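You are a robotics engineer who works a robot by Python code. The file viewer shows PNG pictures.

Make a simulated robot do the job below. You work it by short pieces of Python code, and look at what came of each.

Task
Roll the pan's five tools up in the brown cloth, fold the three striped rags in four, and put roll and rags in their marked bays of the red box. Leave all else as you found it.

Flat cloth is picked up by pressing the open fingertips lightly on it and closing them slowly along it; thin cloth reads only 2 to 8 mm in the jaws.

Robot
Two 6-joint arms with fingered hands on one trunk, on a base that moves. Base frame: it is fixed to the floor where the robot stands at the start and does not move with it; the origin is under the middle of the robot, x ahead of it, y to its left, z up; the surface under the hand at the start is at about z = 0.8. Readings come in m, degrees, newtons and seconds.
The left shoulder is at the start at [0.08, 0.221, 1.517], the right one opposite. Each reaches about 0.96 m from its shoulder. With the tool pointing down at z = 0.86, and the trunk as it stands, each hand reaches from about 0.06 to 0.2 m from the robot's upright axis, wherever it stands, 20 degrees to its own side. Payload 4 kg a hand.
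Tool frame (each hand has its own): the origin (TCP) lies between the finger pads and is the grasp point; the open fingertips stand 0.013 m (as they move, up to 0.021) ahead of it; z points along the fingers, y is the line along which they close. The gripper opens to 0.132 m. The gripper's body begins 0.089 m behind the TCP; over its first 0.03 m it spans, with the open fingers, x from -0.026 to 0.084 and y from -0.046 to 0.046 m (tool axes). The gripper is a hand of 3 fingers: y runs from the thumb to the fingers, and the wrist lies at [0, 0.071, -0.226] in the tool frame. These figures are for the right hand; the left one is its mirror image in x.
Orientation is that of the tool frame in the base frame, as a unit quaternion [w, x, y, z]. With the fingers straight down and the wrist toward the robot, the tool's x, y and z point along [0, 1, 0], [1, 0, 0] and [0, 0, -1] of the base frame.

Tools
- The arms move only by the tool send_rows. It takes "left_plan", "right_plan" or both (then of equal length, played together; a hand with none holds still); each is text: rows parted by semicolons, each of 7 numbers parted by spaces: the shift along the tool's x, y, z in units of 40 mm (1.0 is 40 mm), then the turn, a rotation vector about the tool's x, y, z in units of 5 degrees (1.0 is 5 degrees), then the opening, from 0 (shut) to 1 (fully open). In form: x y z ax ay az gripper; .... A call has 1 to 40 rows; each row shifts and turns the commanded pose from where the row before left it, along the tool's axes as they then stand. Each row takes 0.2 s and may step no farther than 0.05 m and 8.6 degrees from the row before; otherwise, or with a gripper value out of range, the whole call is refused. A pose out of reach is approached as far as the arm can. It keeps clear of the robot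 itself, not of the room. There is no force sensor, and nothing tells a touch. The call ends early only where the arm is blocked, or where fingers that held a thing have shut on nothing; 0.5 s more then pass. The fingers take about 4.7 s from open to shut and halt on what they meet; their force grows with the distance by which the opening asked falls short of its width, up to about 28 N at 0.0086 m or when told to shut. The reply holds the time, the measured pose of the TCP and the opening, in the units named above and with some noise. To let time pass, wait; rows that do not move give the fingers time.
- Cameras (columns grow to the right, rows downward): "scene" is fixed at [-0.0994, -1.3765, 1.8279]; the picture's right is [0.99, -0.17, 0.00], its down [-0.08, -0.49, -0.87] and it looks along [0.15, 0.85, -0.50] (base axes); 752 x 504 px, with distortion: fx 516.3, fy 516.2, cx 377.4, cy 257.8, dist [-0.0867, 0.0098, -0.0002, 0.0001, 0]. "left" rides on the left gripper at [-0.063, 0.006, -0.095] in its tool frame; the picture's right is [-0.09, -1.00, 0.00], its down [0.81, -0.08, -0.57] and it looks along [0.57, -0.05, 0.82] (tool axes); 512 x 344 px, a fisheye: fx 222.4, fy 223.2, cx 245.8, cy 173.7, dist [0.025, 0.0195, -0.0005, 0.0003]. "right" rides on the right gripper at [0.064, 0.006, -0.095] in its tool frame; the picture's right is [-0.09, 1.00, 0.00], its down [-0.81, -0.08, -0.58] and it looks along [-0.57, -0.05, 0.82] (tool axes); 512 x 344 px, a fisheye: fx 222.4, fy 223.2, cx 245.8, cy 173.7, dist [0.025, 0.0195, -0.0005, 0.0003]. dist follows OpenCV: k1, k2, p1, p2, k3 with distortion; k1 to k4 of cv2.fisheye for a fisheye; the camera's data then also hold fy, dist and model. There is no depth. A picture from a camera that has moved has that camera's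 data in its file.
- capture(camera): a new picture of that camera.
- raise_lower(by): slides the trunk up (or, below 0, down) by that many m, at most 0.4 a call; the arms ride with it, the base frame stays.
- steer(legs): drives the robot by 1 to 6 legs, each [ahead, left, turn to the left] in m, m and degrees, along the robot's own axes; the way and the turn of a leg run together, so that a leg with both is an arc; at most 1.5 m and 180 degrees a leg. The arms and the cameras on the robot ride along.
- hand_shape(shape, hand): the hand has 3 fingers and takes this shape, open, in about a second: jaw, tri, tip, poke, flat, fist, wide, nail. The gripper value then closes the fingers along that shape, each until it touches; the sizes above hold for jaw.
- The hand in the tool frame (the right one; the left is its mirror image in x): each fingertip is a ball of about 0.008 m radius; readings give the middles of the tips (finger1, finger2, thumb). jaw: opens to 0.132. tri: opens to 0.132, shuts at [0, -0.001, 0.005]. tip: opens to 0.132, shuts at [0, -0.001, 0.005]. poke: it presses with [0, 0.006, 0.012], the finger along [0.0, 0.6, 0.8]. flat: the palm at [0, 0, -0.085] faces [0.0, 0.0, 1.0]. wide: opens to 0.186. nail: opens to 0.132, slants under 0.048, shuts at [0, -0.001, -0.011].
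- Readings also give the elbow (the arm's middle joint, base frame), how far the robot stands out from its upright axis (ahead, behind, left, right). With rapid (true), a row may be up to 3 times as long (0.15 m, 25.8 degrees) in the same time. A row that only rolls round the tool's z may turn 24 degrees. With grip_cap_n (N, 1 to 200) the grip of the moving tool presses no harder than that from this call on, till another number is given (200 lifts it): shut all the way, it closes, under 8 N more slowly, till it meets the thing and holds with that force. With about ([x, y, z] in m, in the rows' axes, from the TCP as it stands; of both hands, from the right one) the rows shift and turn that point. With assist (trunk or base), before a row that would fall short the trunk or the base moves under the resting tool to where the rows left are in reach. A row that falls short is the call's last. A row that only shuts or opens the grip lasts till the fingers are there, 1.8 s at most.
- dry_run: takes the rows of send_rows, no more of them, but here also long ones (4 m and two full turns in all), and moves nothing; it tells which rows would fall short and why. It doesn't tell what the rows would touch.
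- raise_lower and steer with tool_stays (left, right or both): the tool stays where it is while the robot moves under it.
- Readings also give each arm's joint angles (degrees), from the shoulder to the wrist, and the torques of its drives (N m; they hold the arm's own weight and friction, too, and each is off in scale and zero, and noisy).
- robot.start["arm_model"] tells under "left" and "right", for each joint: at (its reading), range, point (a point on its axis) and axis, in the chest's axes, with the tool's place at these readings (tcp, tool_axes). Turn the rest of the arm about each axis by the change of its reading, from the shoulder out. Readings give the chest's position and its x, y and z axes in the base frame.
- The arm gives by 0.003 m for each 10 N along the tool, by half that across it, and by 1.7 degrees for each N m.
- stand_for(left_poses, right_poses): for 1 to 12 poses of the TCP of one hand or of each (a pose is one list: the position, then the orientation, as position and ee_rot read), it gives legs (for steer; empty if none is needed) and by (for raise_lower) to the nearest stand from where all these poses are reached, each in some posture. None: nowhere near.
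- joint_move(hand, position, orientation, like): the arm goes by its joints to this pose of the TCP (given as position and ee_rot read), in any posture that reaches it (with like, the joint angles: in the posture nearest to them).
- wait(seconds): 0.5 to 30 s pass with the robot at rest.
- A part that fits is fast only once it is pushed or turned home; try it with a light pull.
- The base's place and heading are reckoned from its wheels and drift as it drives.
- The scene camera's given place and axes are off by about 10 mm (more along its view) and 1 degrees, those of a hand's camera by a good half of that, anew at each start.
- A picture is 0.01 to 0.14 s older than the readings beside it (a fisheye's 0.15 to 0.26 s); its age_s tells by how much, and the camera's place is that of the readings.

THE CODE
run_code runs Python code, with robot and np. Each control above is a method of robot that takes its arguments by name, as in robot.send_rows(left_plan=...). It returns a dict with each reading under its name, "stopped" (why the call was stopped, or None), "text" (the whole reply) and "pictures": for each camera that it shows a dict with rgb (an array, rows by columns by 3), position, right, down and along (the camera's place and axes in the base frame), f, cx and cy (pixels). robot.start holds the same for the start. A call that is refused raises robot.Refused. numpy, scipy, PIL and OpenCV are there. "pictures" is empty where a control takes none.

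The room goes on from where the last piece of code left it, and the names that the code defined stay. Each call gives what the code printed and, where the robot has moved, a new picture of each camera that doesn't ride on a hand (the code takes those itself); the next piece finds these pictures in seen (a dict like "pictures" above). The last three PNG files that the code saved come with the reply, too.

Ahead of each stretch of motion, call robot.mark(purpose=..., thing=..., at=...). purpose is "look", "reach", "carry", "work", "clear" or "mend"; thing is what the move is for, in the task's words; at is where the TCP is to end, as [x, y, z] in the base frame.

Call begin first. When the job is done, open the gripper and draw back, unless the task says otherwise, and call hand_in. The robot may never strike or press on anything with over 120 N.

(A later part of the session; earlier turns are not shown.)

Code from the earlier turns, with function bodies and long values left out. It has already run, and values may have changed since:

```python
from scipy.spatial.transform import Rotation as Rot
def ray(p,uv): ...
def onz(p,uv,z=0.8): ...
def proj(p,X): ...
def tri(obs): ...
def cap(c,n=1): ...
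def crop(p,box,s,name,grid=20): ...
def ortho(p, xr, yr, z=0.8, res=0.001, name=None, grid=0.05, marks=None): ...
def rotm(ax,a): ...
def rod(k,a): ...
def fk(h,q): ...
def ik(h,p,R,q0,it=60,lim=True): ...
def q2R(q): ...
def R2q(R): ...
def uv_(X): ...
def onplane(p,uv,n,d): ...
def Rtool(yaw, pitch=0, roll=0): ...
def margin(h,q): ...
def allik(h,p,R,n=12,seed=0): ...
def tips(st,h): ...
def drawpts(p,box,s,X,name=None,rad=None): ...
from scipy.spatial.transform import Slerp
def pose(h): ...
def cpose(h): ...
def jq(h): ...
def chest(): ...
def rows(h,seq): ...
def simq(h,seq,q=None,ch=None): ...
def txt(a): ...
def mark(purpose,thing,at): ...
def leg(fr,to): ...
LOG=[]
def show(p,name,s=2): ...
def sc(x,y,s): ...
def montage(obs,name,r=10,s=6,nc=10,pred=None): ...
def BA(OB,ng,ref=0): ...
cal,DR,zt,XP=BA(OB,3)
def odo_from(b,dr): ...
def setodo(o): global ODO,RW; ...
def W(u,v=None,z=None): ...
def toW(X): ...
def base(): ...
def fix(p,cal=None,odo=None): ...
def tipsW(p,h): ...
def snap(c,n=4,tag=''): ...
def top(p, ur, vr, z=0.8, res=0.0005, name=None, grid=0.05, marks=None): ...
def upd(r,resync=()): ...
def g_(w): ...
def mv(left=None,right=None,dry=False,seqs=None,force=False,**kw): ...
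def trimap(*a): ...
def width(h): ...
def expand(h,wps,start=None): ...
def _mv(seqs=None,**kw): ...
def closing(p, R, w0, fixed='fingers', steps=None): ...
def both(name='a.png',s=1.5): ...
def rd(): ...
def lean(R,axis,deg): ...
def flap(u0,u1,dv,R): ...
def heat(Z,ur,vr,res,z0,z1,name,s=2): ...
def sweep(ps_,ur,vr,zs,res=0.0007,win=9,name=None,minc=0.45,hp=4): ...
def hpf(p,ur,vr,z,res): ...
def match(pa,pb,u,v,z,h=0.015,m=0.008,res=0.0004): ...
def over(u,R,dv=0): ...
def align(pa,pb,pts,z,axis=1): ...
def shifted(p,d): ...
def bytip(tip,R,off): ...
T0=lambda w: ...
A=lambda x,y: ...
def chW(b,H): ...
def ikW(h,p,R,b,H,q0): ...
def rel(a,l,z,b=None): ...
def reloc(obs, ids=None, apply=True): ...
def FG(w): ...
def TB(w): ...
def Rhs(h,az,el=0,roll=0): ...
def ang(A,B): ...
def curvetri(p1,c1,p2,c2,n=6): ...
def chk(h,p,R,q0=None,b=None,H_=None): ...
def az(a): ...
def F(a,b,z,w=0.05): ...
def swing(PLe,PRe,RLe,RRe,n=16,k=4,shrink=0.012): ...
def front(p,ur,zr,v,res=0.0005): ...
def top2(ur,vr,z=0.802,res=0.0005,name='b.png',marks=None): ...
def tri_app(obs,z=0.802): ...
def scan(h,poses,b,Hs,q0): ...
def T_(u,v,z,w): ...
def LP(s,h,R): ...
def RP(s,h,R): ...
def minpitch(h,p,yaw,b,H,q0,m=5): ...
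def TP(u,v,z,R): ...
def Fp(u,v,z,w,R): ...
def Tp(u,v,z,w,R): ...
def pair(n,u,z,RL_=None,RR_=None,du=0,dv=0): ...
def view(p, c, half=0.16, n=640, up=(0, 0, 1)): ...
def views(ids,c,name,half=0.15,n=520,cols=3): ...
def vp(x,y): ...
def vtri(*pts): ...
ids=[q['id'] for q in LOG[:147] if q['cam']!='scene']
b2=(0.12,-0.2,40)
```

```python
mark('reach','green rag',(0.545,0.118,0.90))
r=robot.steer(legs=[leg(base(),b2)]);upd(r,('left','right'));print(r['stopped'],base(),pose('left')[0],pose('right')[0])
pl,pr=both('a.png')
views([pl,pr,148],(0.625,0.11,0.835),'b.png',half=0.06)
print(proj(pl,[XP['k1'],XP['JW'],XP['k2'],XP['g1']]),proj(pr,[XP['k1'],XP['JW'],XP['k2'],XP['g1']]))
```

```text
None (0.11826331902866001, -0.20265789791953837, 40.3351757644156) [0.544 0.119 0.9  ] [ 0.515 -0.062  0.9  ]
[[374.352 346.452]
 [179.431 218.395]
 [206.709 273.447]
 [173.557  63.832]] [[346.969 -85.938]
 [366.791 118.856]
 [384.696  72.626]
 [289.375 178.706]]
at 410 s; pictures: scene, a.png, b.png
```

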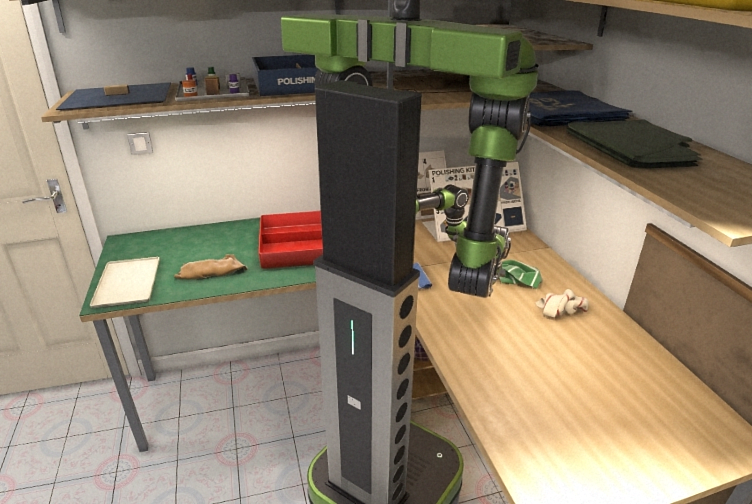

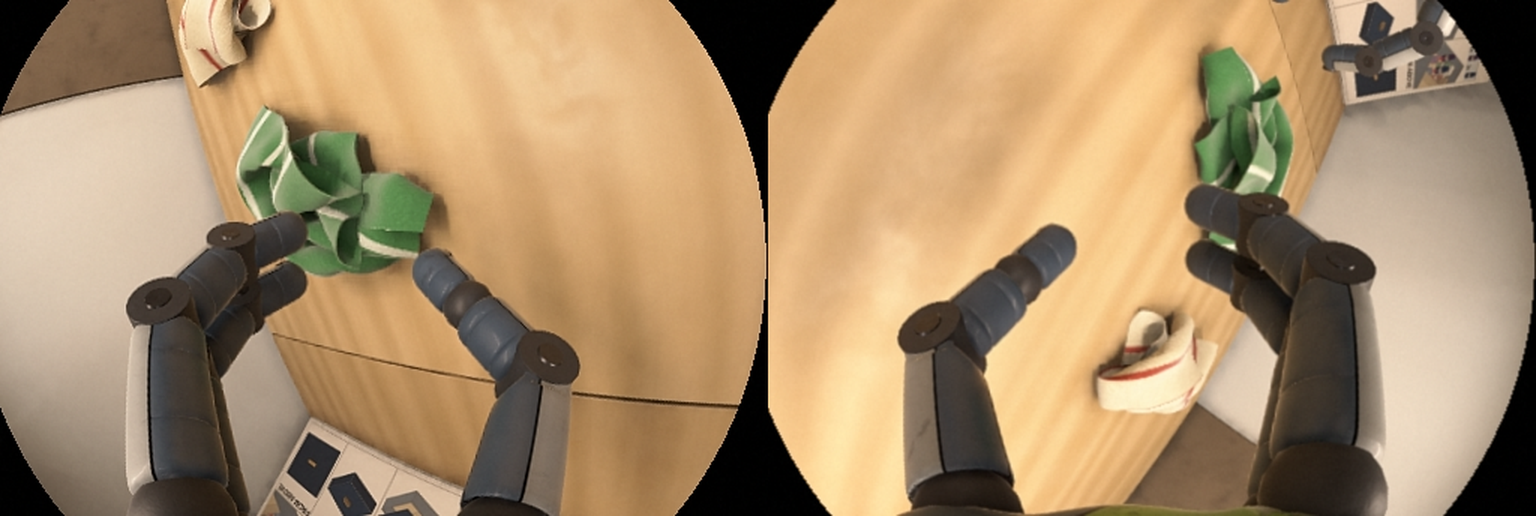

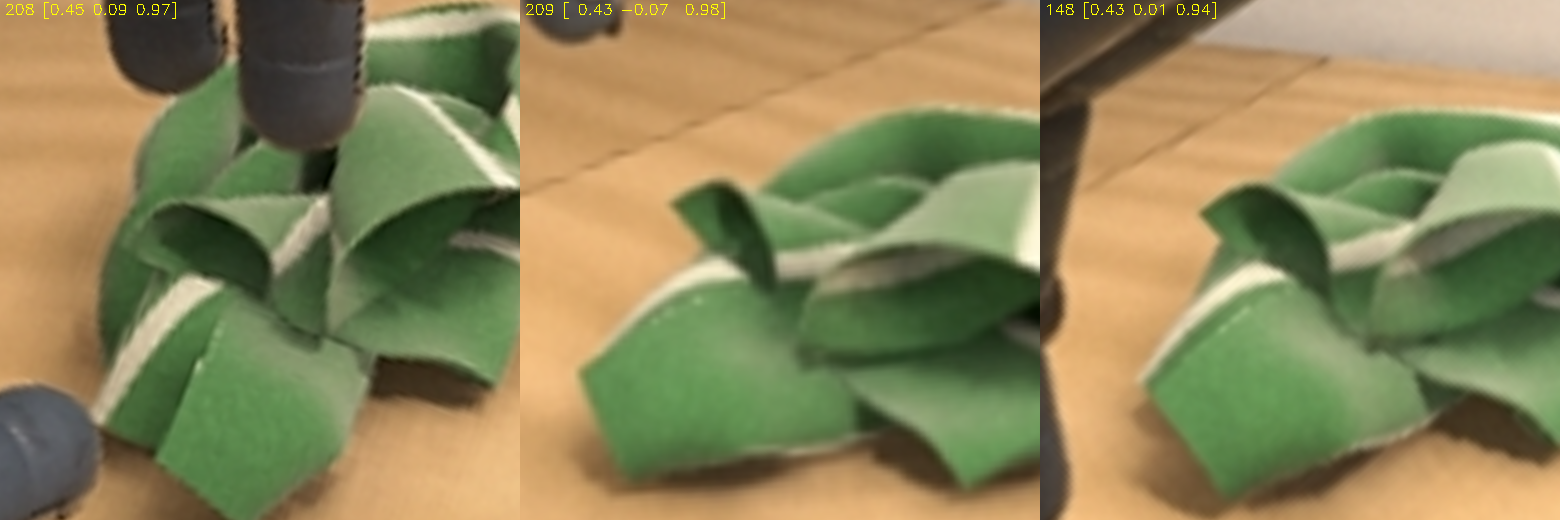

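```python
a_=[(vp(136,243),vp(671,204)),(vp(185,203),vp(718,180)),(vp(272,268),vp(774,268)),(vp(493,388),vp(968,488)),(vp(158,459),vp(581,371))]
print(vtri((136,243),(671,204)),vtri((185,203),(718,180)),vtri((272,268),(774,268)),vtri((493,388),(968,488)),vtri((158,459),(581,371)))
reloc([(pl['id'],XP['JW'],sc(273,333,1.5)),(pl['id'],XP['g1'],sc(266,105,1.5)),(pl['id'],(0.625,0.048,0.802),a_[3][0][1]),(pr['id'],(0.625,0.048,0.802),a_[3][1][1]),(pr['id'],(0.618,0.132,0.846),a_[0][1][1]),(pl['id'],(0.618,0.132,0.846),a_[0][0][1])])
pl,pr=fix(LOG[pl['id']]),fix(LOG[pr['id']])
for a,b in a_: print(tri([(pl,a[1]),(pr,b[1])]))
print(base())
```

```text
(array([0.616, 0.137, 0.844]), [[0.3, -0.1], [0.2, 0.1]]) (array([0.622, 0.126, 0.852]), [[0.3, -0.1], [0.2, 0.1]]) (array([0.62 , 0.107, 0.837]), [[0.3, -0.1], [0.2, 0.1]]) (array([0.623, 0.052, 0.801]), [[0.2, -0.0], [0.1, 0.1]]) (array([0.577, 0.126, 0.82 ]), [[-0.5, 0.1], [-0.3, -0.2]])
drift mm,deg [-1.631  4.481] -0.9687201137458026 res [[0.1, 0.4], [-2.1, -2.9], [-0.2, -0.0], [0.4, 0.1], [1.1, -0.8], [0.0, 0.1]]
(array([0.62 , 0.133, 0.844]), [array([ 0.3, -0.1]), array([0.2, 0.1])])
(array([0.626, 0.122, 0.852]), [array([ 0.3, -0.1]), array([0.2, 0.1])])
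(array([0.623, 0.103, 0.836]), [array([ 0.3, -0.1]), array([0.2, 0.1])])
(array([0.625, 0.048, 0.801]), [array([ 0.2, -0. ]), array([0.1, 0.1])])
(array([0.581, 0.122, 0.82 ]), [array([-0.5,  0.1]), array([-0.3, -0.2])])
(0.11663279970966037, -0.19817641453687285, 39.3664556506698)
at 410 s; pictures: none, as the robot has not moved
```

```python
RC=Rtool(-12,52)
L=[(5,Tp(0.595,0.123,0.850,0.03,RC),RC,g_(0.03)),(3,Tp(0.621,0.118,0.8425,0.03,RC),RC,None),(3,Tp(0.640,0.114,0.8425,0.03,RC),RC,None)]
mv(left=L,dry=True)
mark('reach','green rag',L[-1][1])
mv(left=L)
pl,pr=both('a.png');rd()
views([pl,pr],(0.63,0.115,0.845),'b.png',half=0.05,n=700,cols=2)
```

```text
left n 11 step 0.015 rot 4.5 ikerr 0.0000@3 margin [ 81.  77.  43. 158.  36. 123.] dq 5 qend [-26.  24.  45.   6. -58. -29.]
left t 412.9 at [0.651 0.111 0.864] err mm [-0.5 -0.8  0.2] deg 0.3 w 0.0308 q [-26.  24.  46.   6. -59. -28.]
left tipsW [[0.6657, 0.0955, 0.8796], [0.6709, 0.1188, 0.8791], [0.6389, 0.1137, 0.8424]] tool [[-0.0118, 0.0231, 0.0044], [0.012, 0.0228, 0.0048], [0.0003, -0.0247, 0.0036]] tq [-0.12, 16.23, -0.59, 6.83, 0.11, 0.37, 0.02]
right tipsW [[0.5204, -0.0386, 0.9158], [0.5392, -0.0537, 0.9151], [0.5032, -0.0794, 0.8774]] tool [[0.0121, 0.028, 0.0044], [-0.012, 0.0277, 0.0049], [-0.0003, -0.0293, 0.0042]] tq [2.69, 0.85, 0.16, 6.41, -0.34, -0.06, 0.01]
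at 413 s; pictures: scene, a.png, b.png
```

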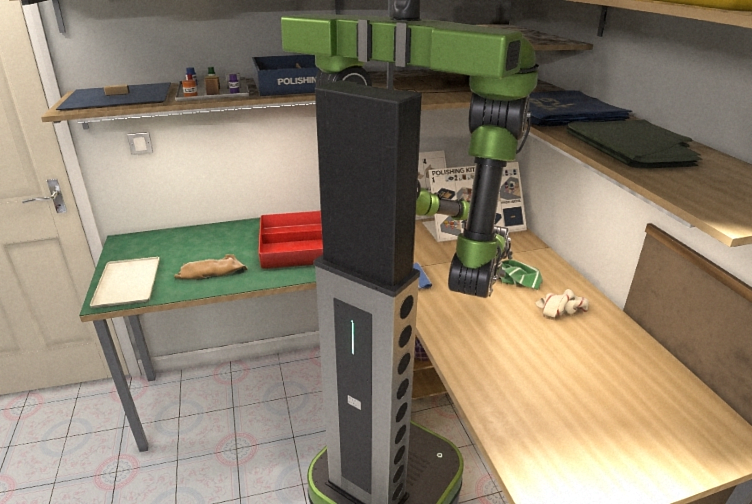

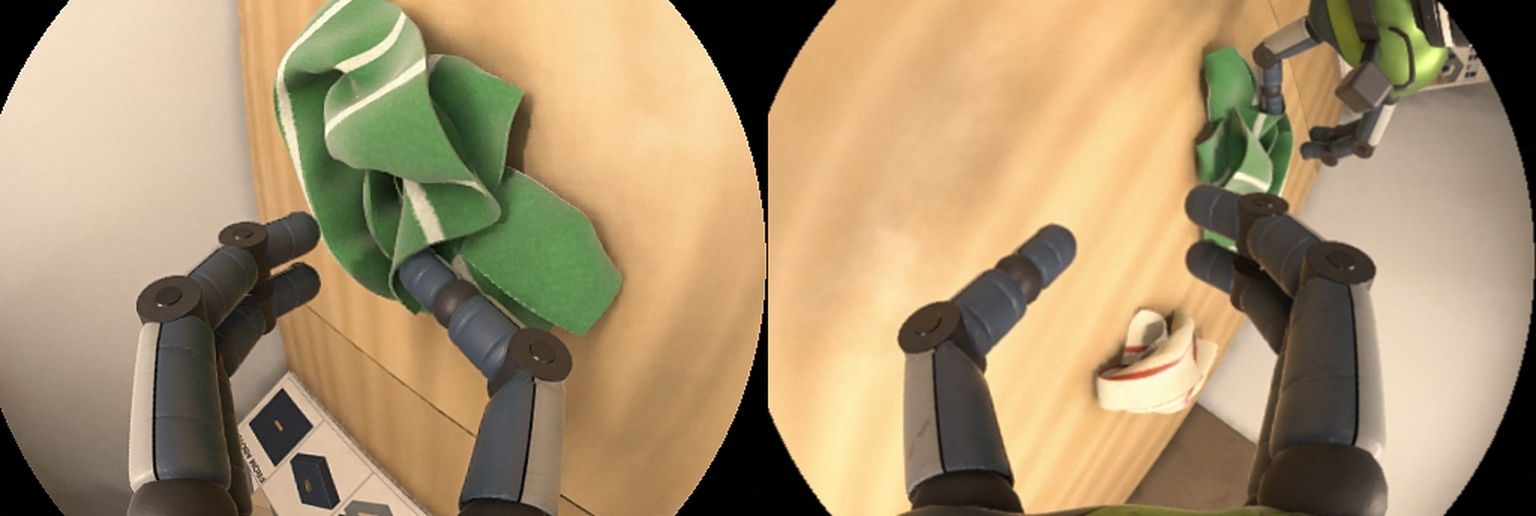

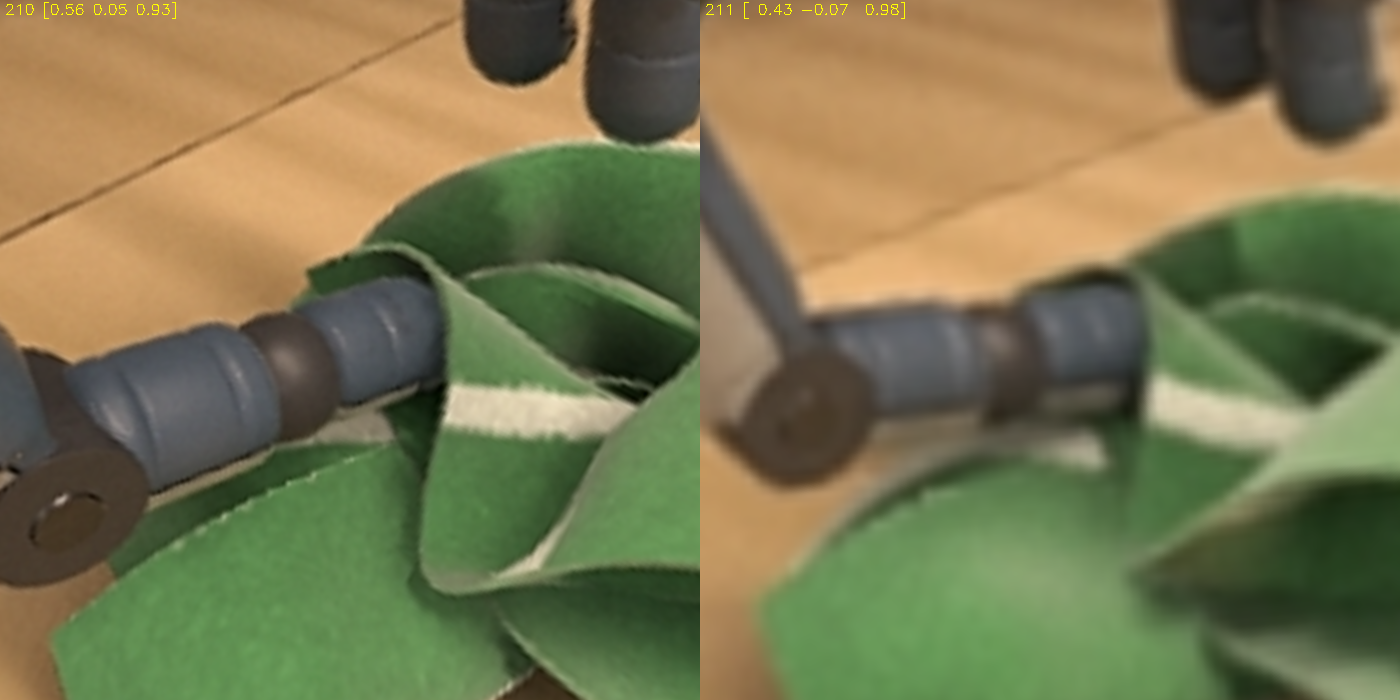

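```python
print('top',vtri((425,258),(1128,268)));print('stripe front',vtri((447,405),(1147,397)));print('stripe back',vtri((610,420),(1300,425)));print('tip',vtri((308,272),(1025,290)));print('ridge',vtri((530,345),(1225,335)))
print('behind',vtri((560,265),(1260,298)))
crop(pl,(230,110,350,230),8,'b.png');
```

```text
top (array([0.646, 0.115, 0.853]), [[-0.1, -0.1], [-0.0, -0.0]])
stripe front (array([0.634, 0.1  , 0.841]), [[-0.2, -0.2], [-0.0, -0.1]])
stripe back (array([0.648, 0.083, 0.838]), [[1.3, 0.8], [0.3, 0.6]])
tip (array([0.637, 0.129, 0.848]), [[-0.8, -1.9], [0.2, -0.9]])
ridge (array([0.643, 0.094, 0.849]), [[-0.1, -0.1], [-0.0, -0.1]])
behind (array([0.664, 0.103, 0.846]), [[1.8, 0.8], [0.5, 0.8]])
at 413 s; pictures: b.png
```

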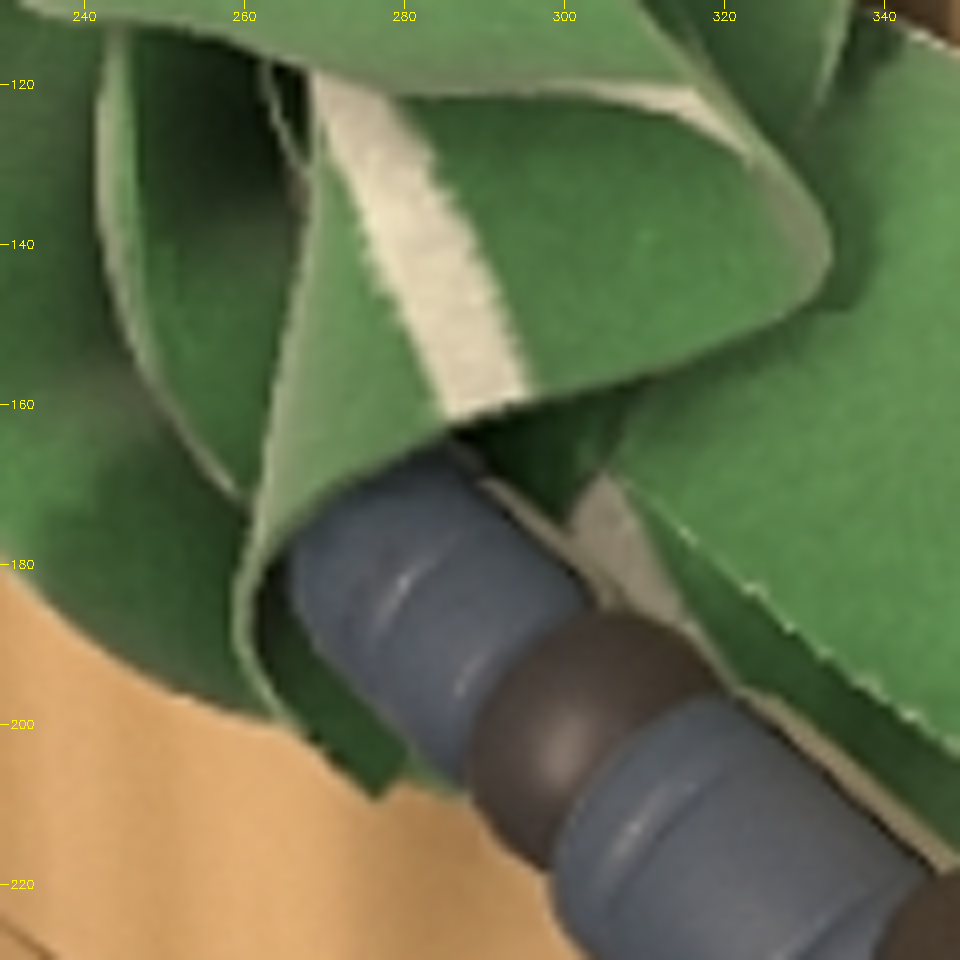

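```python
Ra=Rtool(-12,46);Rb=Rtool(-12,24)
L=[(4,Tp(0.639,0.113,0.840,0.008,Ra),Ra,g_(0.008)),(4,Tp(0.639,0.113,0.8385,0.008,Rb),Rb,None)]
mv(left=L,dry=True)
mv(left=L)
pl,pr=both('a.png');rd()
views([pl,pr],(0.645,0.11,0.845),'b.png',half=0.05,n=700,cols=2)
```

```text
DRY: ['left hand would fall short: row 7, 8 (row 7: the arm is stretched; short by 0.003 m and 4.0 degrees; the last pose is in reach with the trunk moved by -0.15 m; with assist the robot looks for a place from which the rows are in reach)']
left n 8 step 0.004 rot 5.5 ikerr 0.0291@7 margin [ 77.  83.  15. 158.  37. 144.] dq 16 qend [-30.  41.  22.  -6. -78. -19.]
DRY: ['left hand would fall short: row 7, 8 (row 7: the arm is stretched; short by 0.003 m and 4.0 degrees; the last pose is in reach with the trunk moved by -0.15 m; with assist the robot looks for a place from which the rows are in reach)']
Traceback (most recent call last):
  File "code186", line 4, in <module>
    mv(left=L)
    ~~^^^^^^^^
  File "code17", line 11, in mv
    if not dry and not force: raise RuntimeError('dry run')
                              ^^^^^^^^^^^^^^^^^^^^^^^^^^^^^
RuntimeError: dry run
at 413 s; pictures: scene
```

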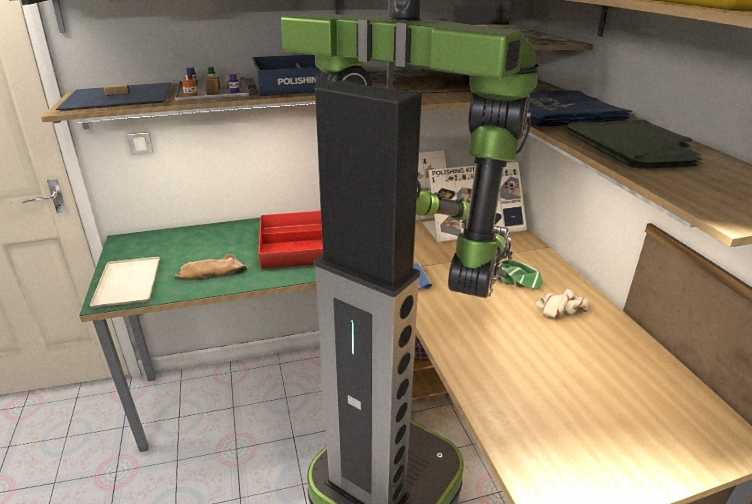

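```python
Rb=Rtool(-10,39)
L=[(5,Tp(0.640,0.112,0.8385,0.008,Rb),Rb,g_(0.008))]
mv(left=L,dry=True)
mv(left=L)
pl,pr=both('a.png');rd()
views([pl,pr],(0.645,0.11,0.845),'b.png',half=0.05,n=700,cols=2)
```

```text
left n 5 step 0.004 rot 2.6 ikerr 0.0000@4 margin [ 79.  90.  28. 159.  50. 145.] dq 4 qend [-28.  34.  30.  -0. -65. -21.]
left t 414.6 at [0.648 0.11  0.85 ] err mm [ 0.1 -0.6  0.2] deg 0.1 w 0.0066 q [-28.  33.  32.  -0. -66. -21.]
left tipsW [[0.6565, 0.0971, 0.8524], [0.66, 0.1201, 0.8525], [0.6401, 0.111, 0.8413]] tool [[-0.0112, 0.0101, 0.0051], [0.012, 0.0097, 0.0047], [-0.0004, -0.0113, 0.0021]] tq [-0.04, 18.55, -0.6, 6.08, -0.07, 0.06, 0.02]
right tipsW [[0.5203, -0.0387, 0.9159], [0.5391, -0.0538, 0.9152], [0.5031, -0.0795, 0.8775]] tool [[0.0121, 0.028, 0.0044], [-0.012, 0.0277, 0.0049], [-0.0003, -0.0293, 0.0042]] tq [2.78, 1.43, 0.36, 6.37, -0.32, -0.11, -0.07]
at 415 s; pictures: scene, a.png, b.png
```

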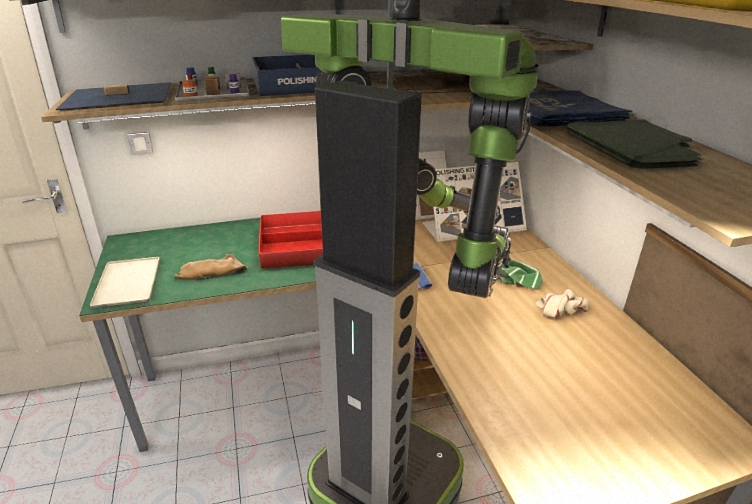

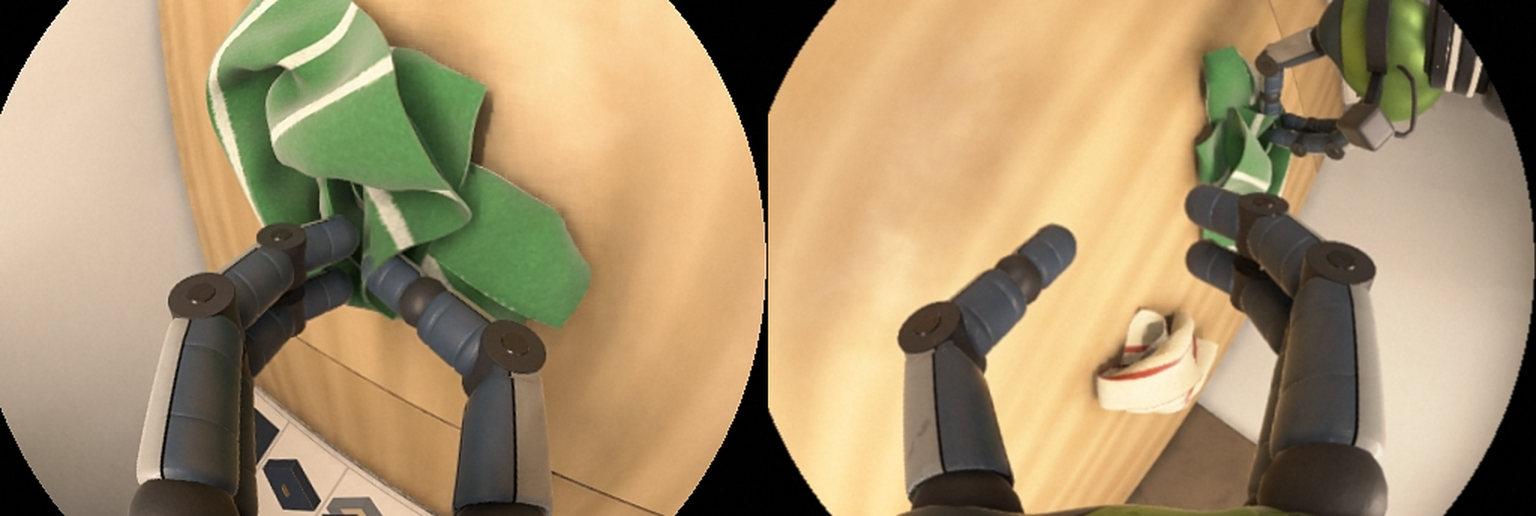

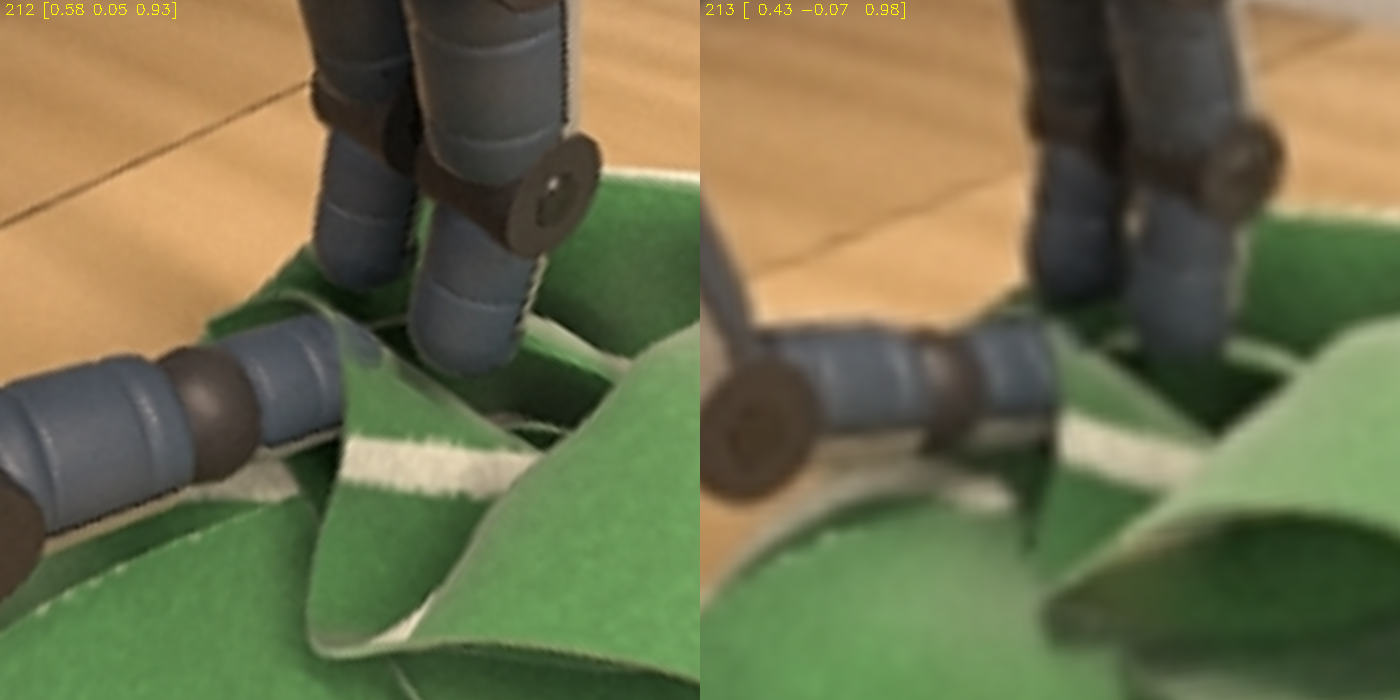

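```python
p1=Tp(0.6415,0.112,0.8385,-0.005,Rb)
mv(left=[(4,p1,Rb,0.0),(2,None,None,0.0)],grip_cap_n=24)
mark('carry','green rag',(0.5,0.05,1.21))
mv(left=[(5,(0.625,0.11,0.93),Rtool(-5,45),0.0)])
pl,pr=both('a.png');rd();crop(pl,(180,90,380,290),5,'b.png');
```

```text
left t 416.1 at [0.644 0.111 0.846] err mm [ 0.1 -0.4  0.3] deg 0.1 w 0.0 q [-28.  33.  32.  -0. -65. -21.]
left t 417.8 at [0.624 0.109 0.93 ] err mm [-1.3 -0.7  0.4] deg 0.4 w 0.0 q [-28.  17.  71.   2. -83. -17.]
left tipsW [[0.6291, 0.097, 0.928], [0.6313, 0.1206, 0.9284], [0.6228, 0.1092, 0.9236]] tool [[-0.0118, 0.0029, 0.0063], [0.0119, 0.0032, 0.006], [-0.0002, -0.0054, 0.0042]] tq [0.58, 14.15, -0.67, 8.07, 0.14, 0.11, -0.03]
right tipsW [[0.5204, -0.0385, 0.9158], [0.5392, -0.0536, 0.9151], [0.5032, -0.0793, 0.8774]] tool [[0.0121, 0.028, 0.0044], [-0.012, 0.0277, 0.0049], [-0.0003, -0.0293, 0.0042]] tq [2.57, 1.55, 0.36, 5.89, -0.33, -0.09, 0.01]
at 418 s; pictures: scene, a.png, b.png
```

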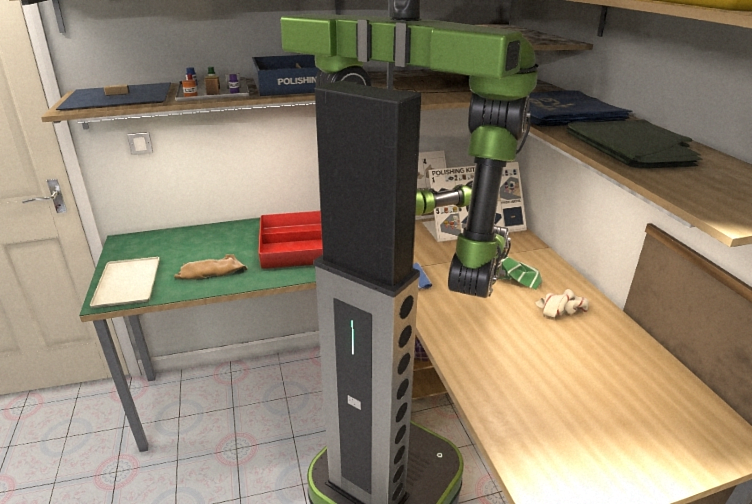

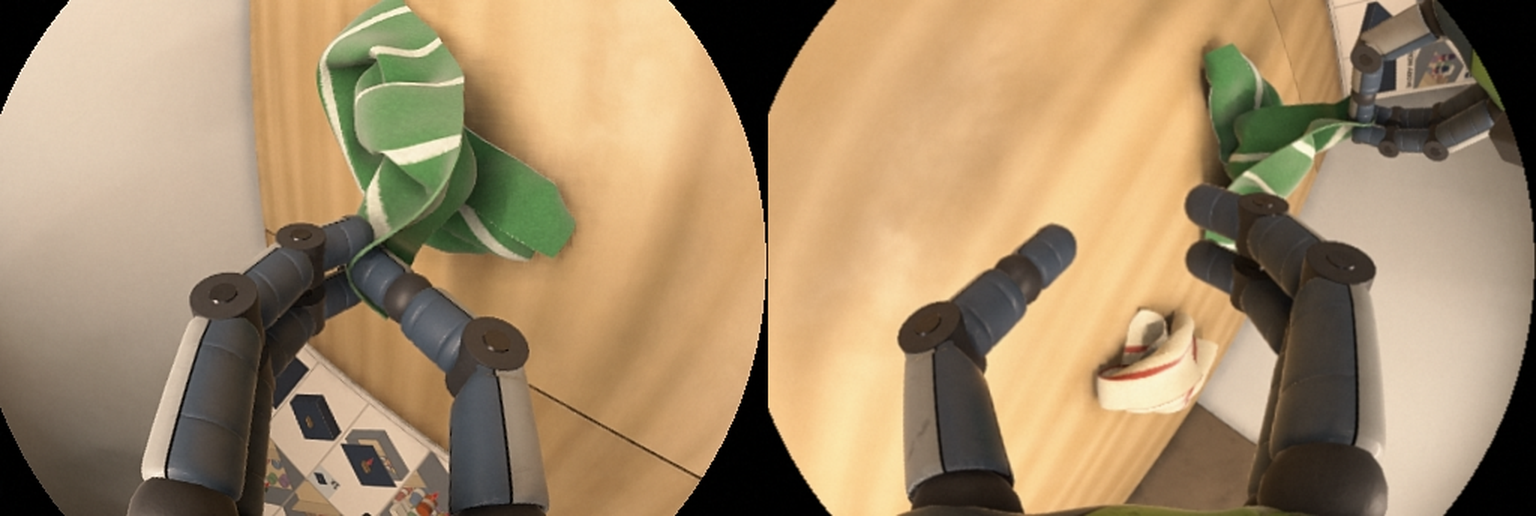

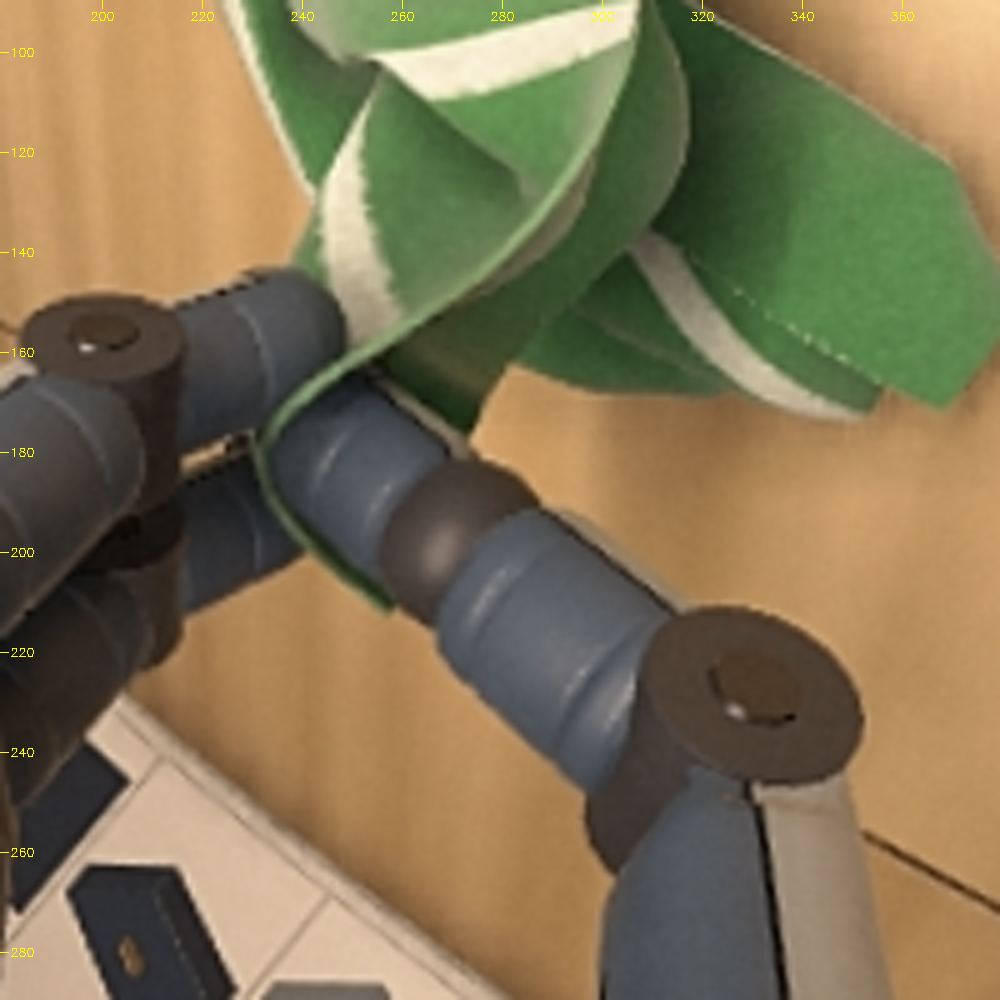

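```python
hd=base()[2]
for a,l,z,pit,yw in[(0.52,-0.08,1.23,74,-15),(0.55,-0.08,1.23,74,-15),(0.52,-0.08,1.23,80,-15),(0.52,-0.08,1.22,74,-30)]:
    L=[(7,(0.60,0.08,1.09),Rtool(10,62),None),(7,rel(a,l,z),Rtool(hd+yw,pit),None)]
    R=[(12,rel(0.39,-0.25,1.02),Rhs('right',hd+25,16),g_(0.05))]
    print(rel(a,l,z));mv(left=L,right=R,dry=True)
```

```text
[0.569 0.07  1.23 ]
DRY: ["right hand would fall short: row 5, 6, 7, 8, 9, 10, 11, 12 (row 5: the arm would meet the robot's body; short by 0.013 m and 6.0 degrees; another posture of the arm reaches the last pose; with assist the robot looks for a place from which the rows are in reach)"]
left n 14 step 0.027 rot 3.2 ikerr 0.0000@1 margin [ 62.  69.  21. 148.  16. 149.] dq 6 qend [-45.   4. 126. -16. -99.  23.]
right n 14 step 0.017 rot 7.3 ikerr 0.0000@3 margin [ 55.  40.  36.  93.   0. 153.] dq 7 qend [  52.  -21.  101.   71. -115.   -7.]
[0.593 0.089 1.23 ]
DRY: ["right hand would fall short: row 5, 6, 7, 8, 9, 10, 11, 12 (row 5: the arm would meet the robot's body; short by 0.013 m and 6.0 degrees; another posture of the arm reaches the last pose; with assist the robot looks for a place from which the rows are in reach)"]
left n 14 step 0.027 rot 3.2 ikerr 0.0000@1 margin [ 65.  70.  25. 149.  17. 151.] dq 6 qend [-42.   7. 122. -15. -97.  21.]
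right n 14 step 0.017 rot 7.3 ikerr 0.0000@3 margin [ 55.  40.  36.  93.   0. 153.] dq 7 qend [  52.  -21.  101.   71. -115.   -7.]
[0.569 0.07  1.23 ]
DRY: ["right hand would fall short: row 5, 6, 7, 8, 9, 10, 11, 12 (row 5: the arm would meet the robot's body; short by 0.013 m and 6.0 degrees; another posture of the arm reaches the last pose; with assist the robot looks for a place from which the rows are in reach)"]
left n 14 step 0.027 rot 3.3 ikerr 0.0000@1 margin [ 61.  66.  22. 145.  23. 147.] dq 6 qend [-46.   0. 125. -19. -90.  25.]
right n 14 step 0.017 rot 7.3 ikerr 0.0000@3 margin [ 55.  40.  36.  93.   0. 153.] dq 7 qend [  52.  -21.  101.   71. -115.   -7.]
[0.569 0.07  1.22 ]
DRY: ["right hand would fall short: row 5, 6, 7, 8, 9, 10, 11, 12 (row 5: the arm would meet the robot's body; short by 0.013 m and 6.0 degrees; another posture of the arm reaches the last pose; with assist the robot looks for a place from which the rows are in reach)"]
left n 14 step 0.027 rot 3.2 ikerr 0.0000@1 margin [ 70.  67.  20. 160.  20. 158.] dq 6 qend [-37.   1. 127.  -4. -94.   5.]
right n 14 step 0.017 rot 7.3 ikerr 0.0000@3 margin [ 55.  40.  36.  93.   0. 153.] dq 7 qend [  52.  -21.  101.   71. -115.   -7.]
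at 418 s; pictures: scene
```

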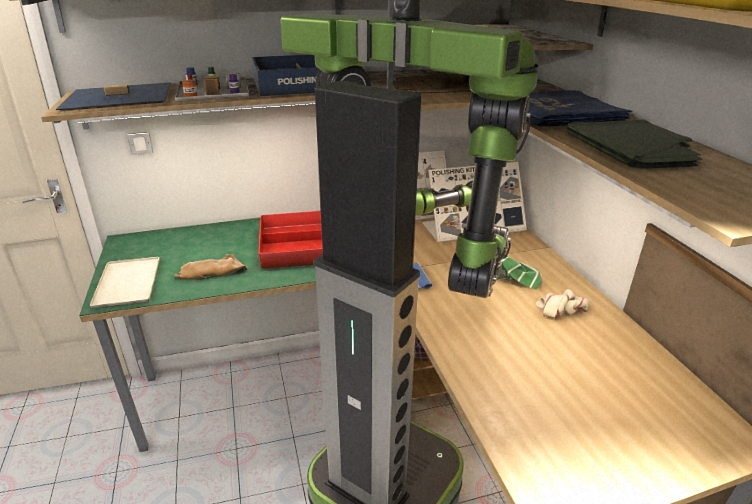

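```python
L=[(7,(0.60,0.08,1.09),Rtool(8,62),None),(7,rel(0.52,-0.07,1.225),Rtool(hd-30,74),None)]
Rh=Rhs('right',hd+28,12);Rm=Slerp([0,1],Rot.from_matrix([cpose('right')[1],Rh]))(0.45).as_matrix()
R=[(6,rel(0.445,-0.20,0.97),Rm,g_(0.05)),(8,rel(0.43,-0.23,1.0),Rh,None)]
mv(left=L,right=R,dry=True)
mark('carry','green rag',L[-1][1])
mv(left=L,right=R)
pl,pr=both('a.png');rd()
```

```text
left n 14 step 0.027 rot 3.1 ikerr 0.0000@1 margin [ 72.  66.  18. 161.  19. 158.] dq 6 qend [-35.   0. 129.  -3. -95.   4.]
right n 14 step 0.021 rot 6.6 ikerr 0.0000@2 margin [ 64.  43.  37.  89.   7. 157.] dq 7 qend [  43.  -16.   91.   75. -108.  -11.]
left t 421.3 at [0.562 0.078 1.226] err mm [-1.   0.3  0.7] deg 0.1 w 0.0 q [-36.   0. 129.  -3. -96.   4.]
right t 421.3 at [ 0.594 -0.104  1.001] err mm [-0.9 -0.5  0.8] deg 0.3 w 0.0499 q [  43.  -16.   91.   75. -108.  -12.]
left tipsW [[0.5707, 0.0673, 1.2267], [0.5658, 0.0902, 1.2263], [0.5646, 0.078, 1.2193]] tool [[-0.0118, 0.0029, 0.0063], [0.0116, 0.0022, 0.0053], [-0.0002, -0.0054, 0.0042]] tq [-0.17, 8.32, -0.72, 7.45, -0.14, 0.94, -0.04]
right tipsW [[0.627, -0.1097, 1.0117], [0.6249, -0.1139, 0.9885], [0.5647, -0.0868, 1.0]] tool [[0.012, 0.0328, 0.0048], [-0.0116, 0.0324, 0.0049], [0.0002, -0.0336, 0.0045]] tq [2.42, 4.05, 0.4, 5.11, 0.57, -0.55, -0.2]
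at 422 s; pictures: scene, a.png
```

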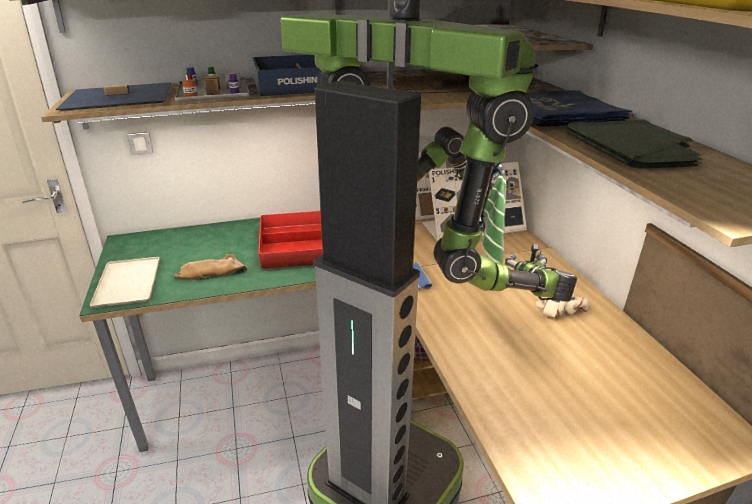

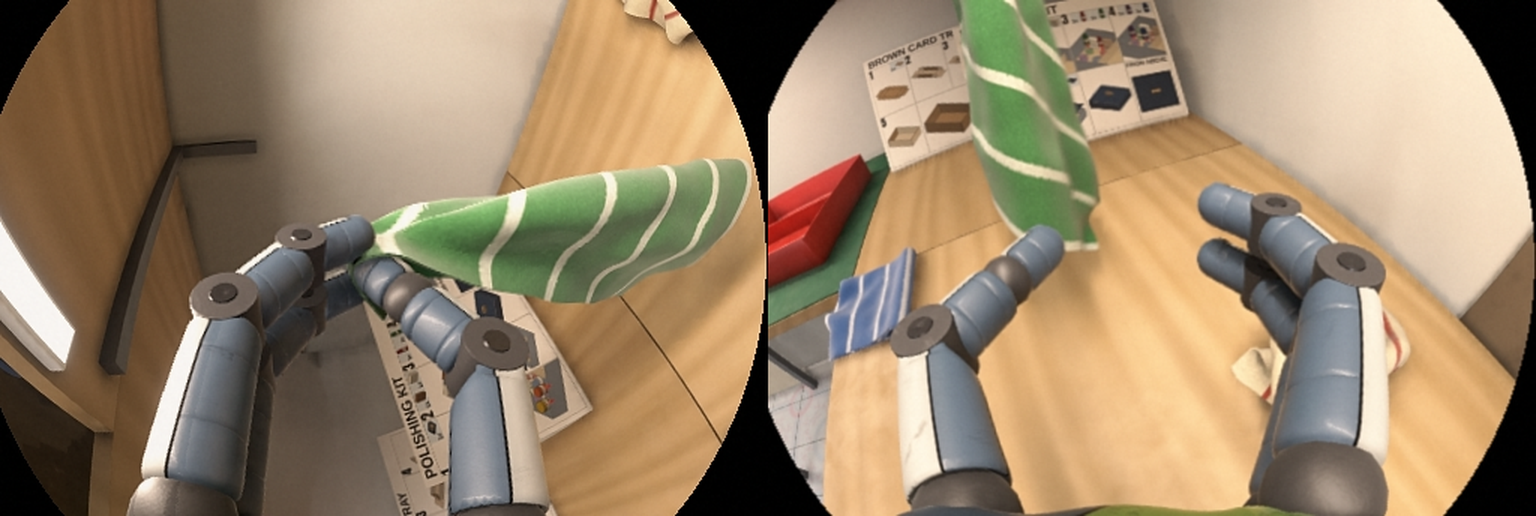

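```python
pl,pr=both('a.png');ps=snap('scene',8)
views([pl,pr,ps],(0.57,0.06,1.02),'b.png',half=0.22,n=640)
crop(pl,(230,85,512,215),5,'c.png');crop(pr,(110,0,240,180),6,'a.png');
```

```text
at 425 s; pictures: b.png, c.png, a.png
```

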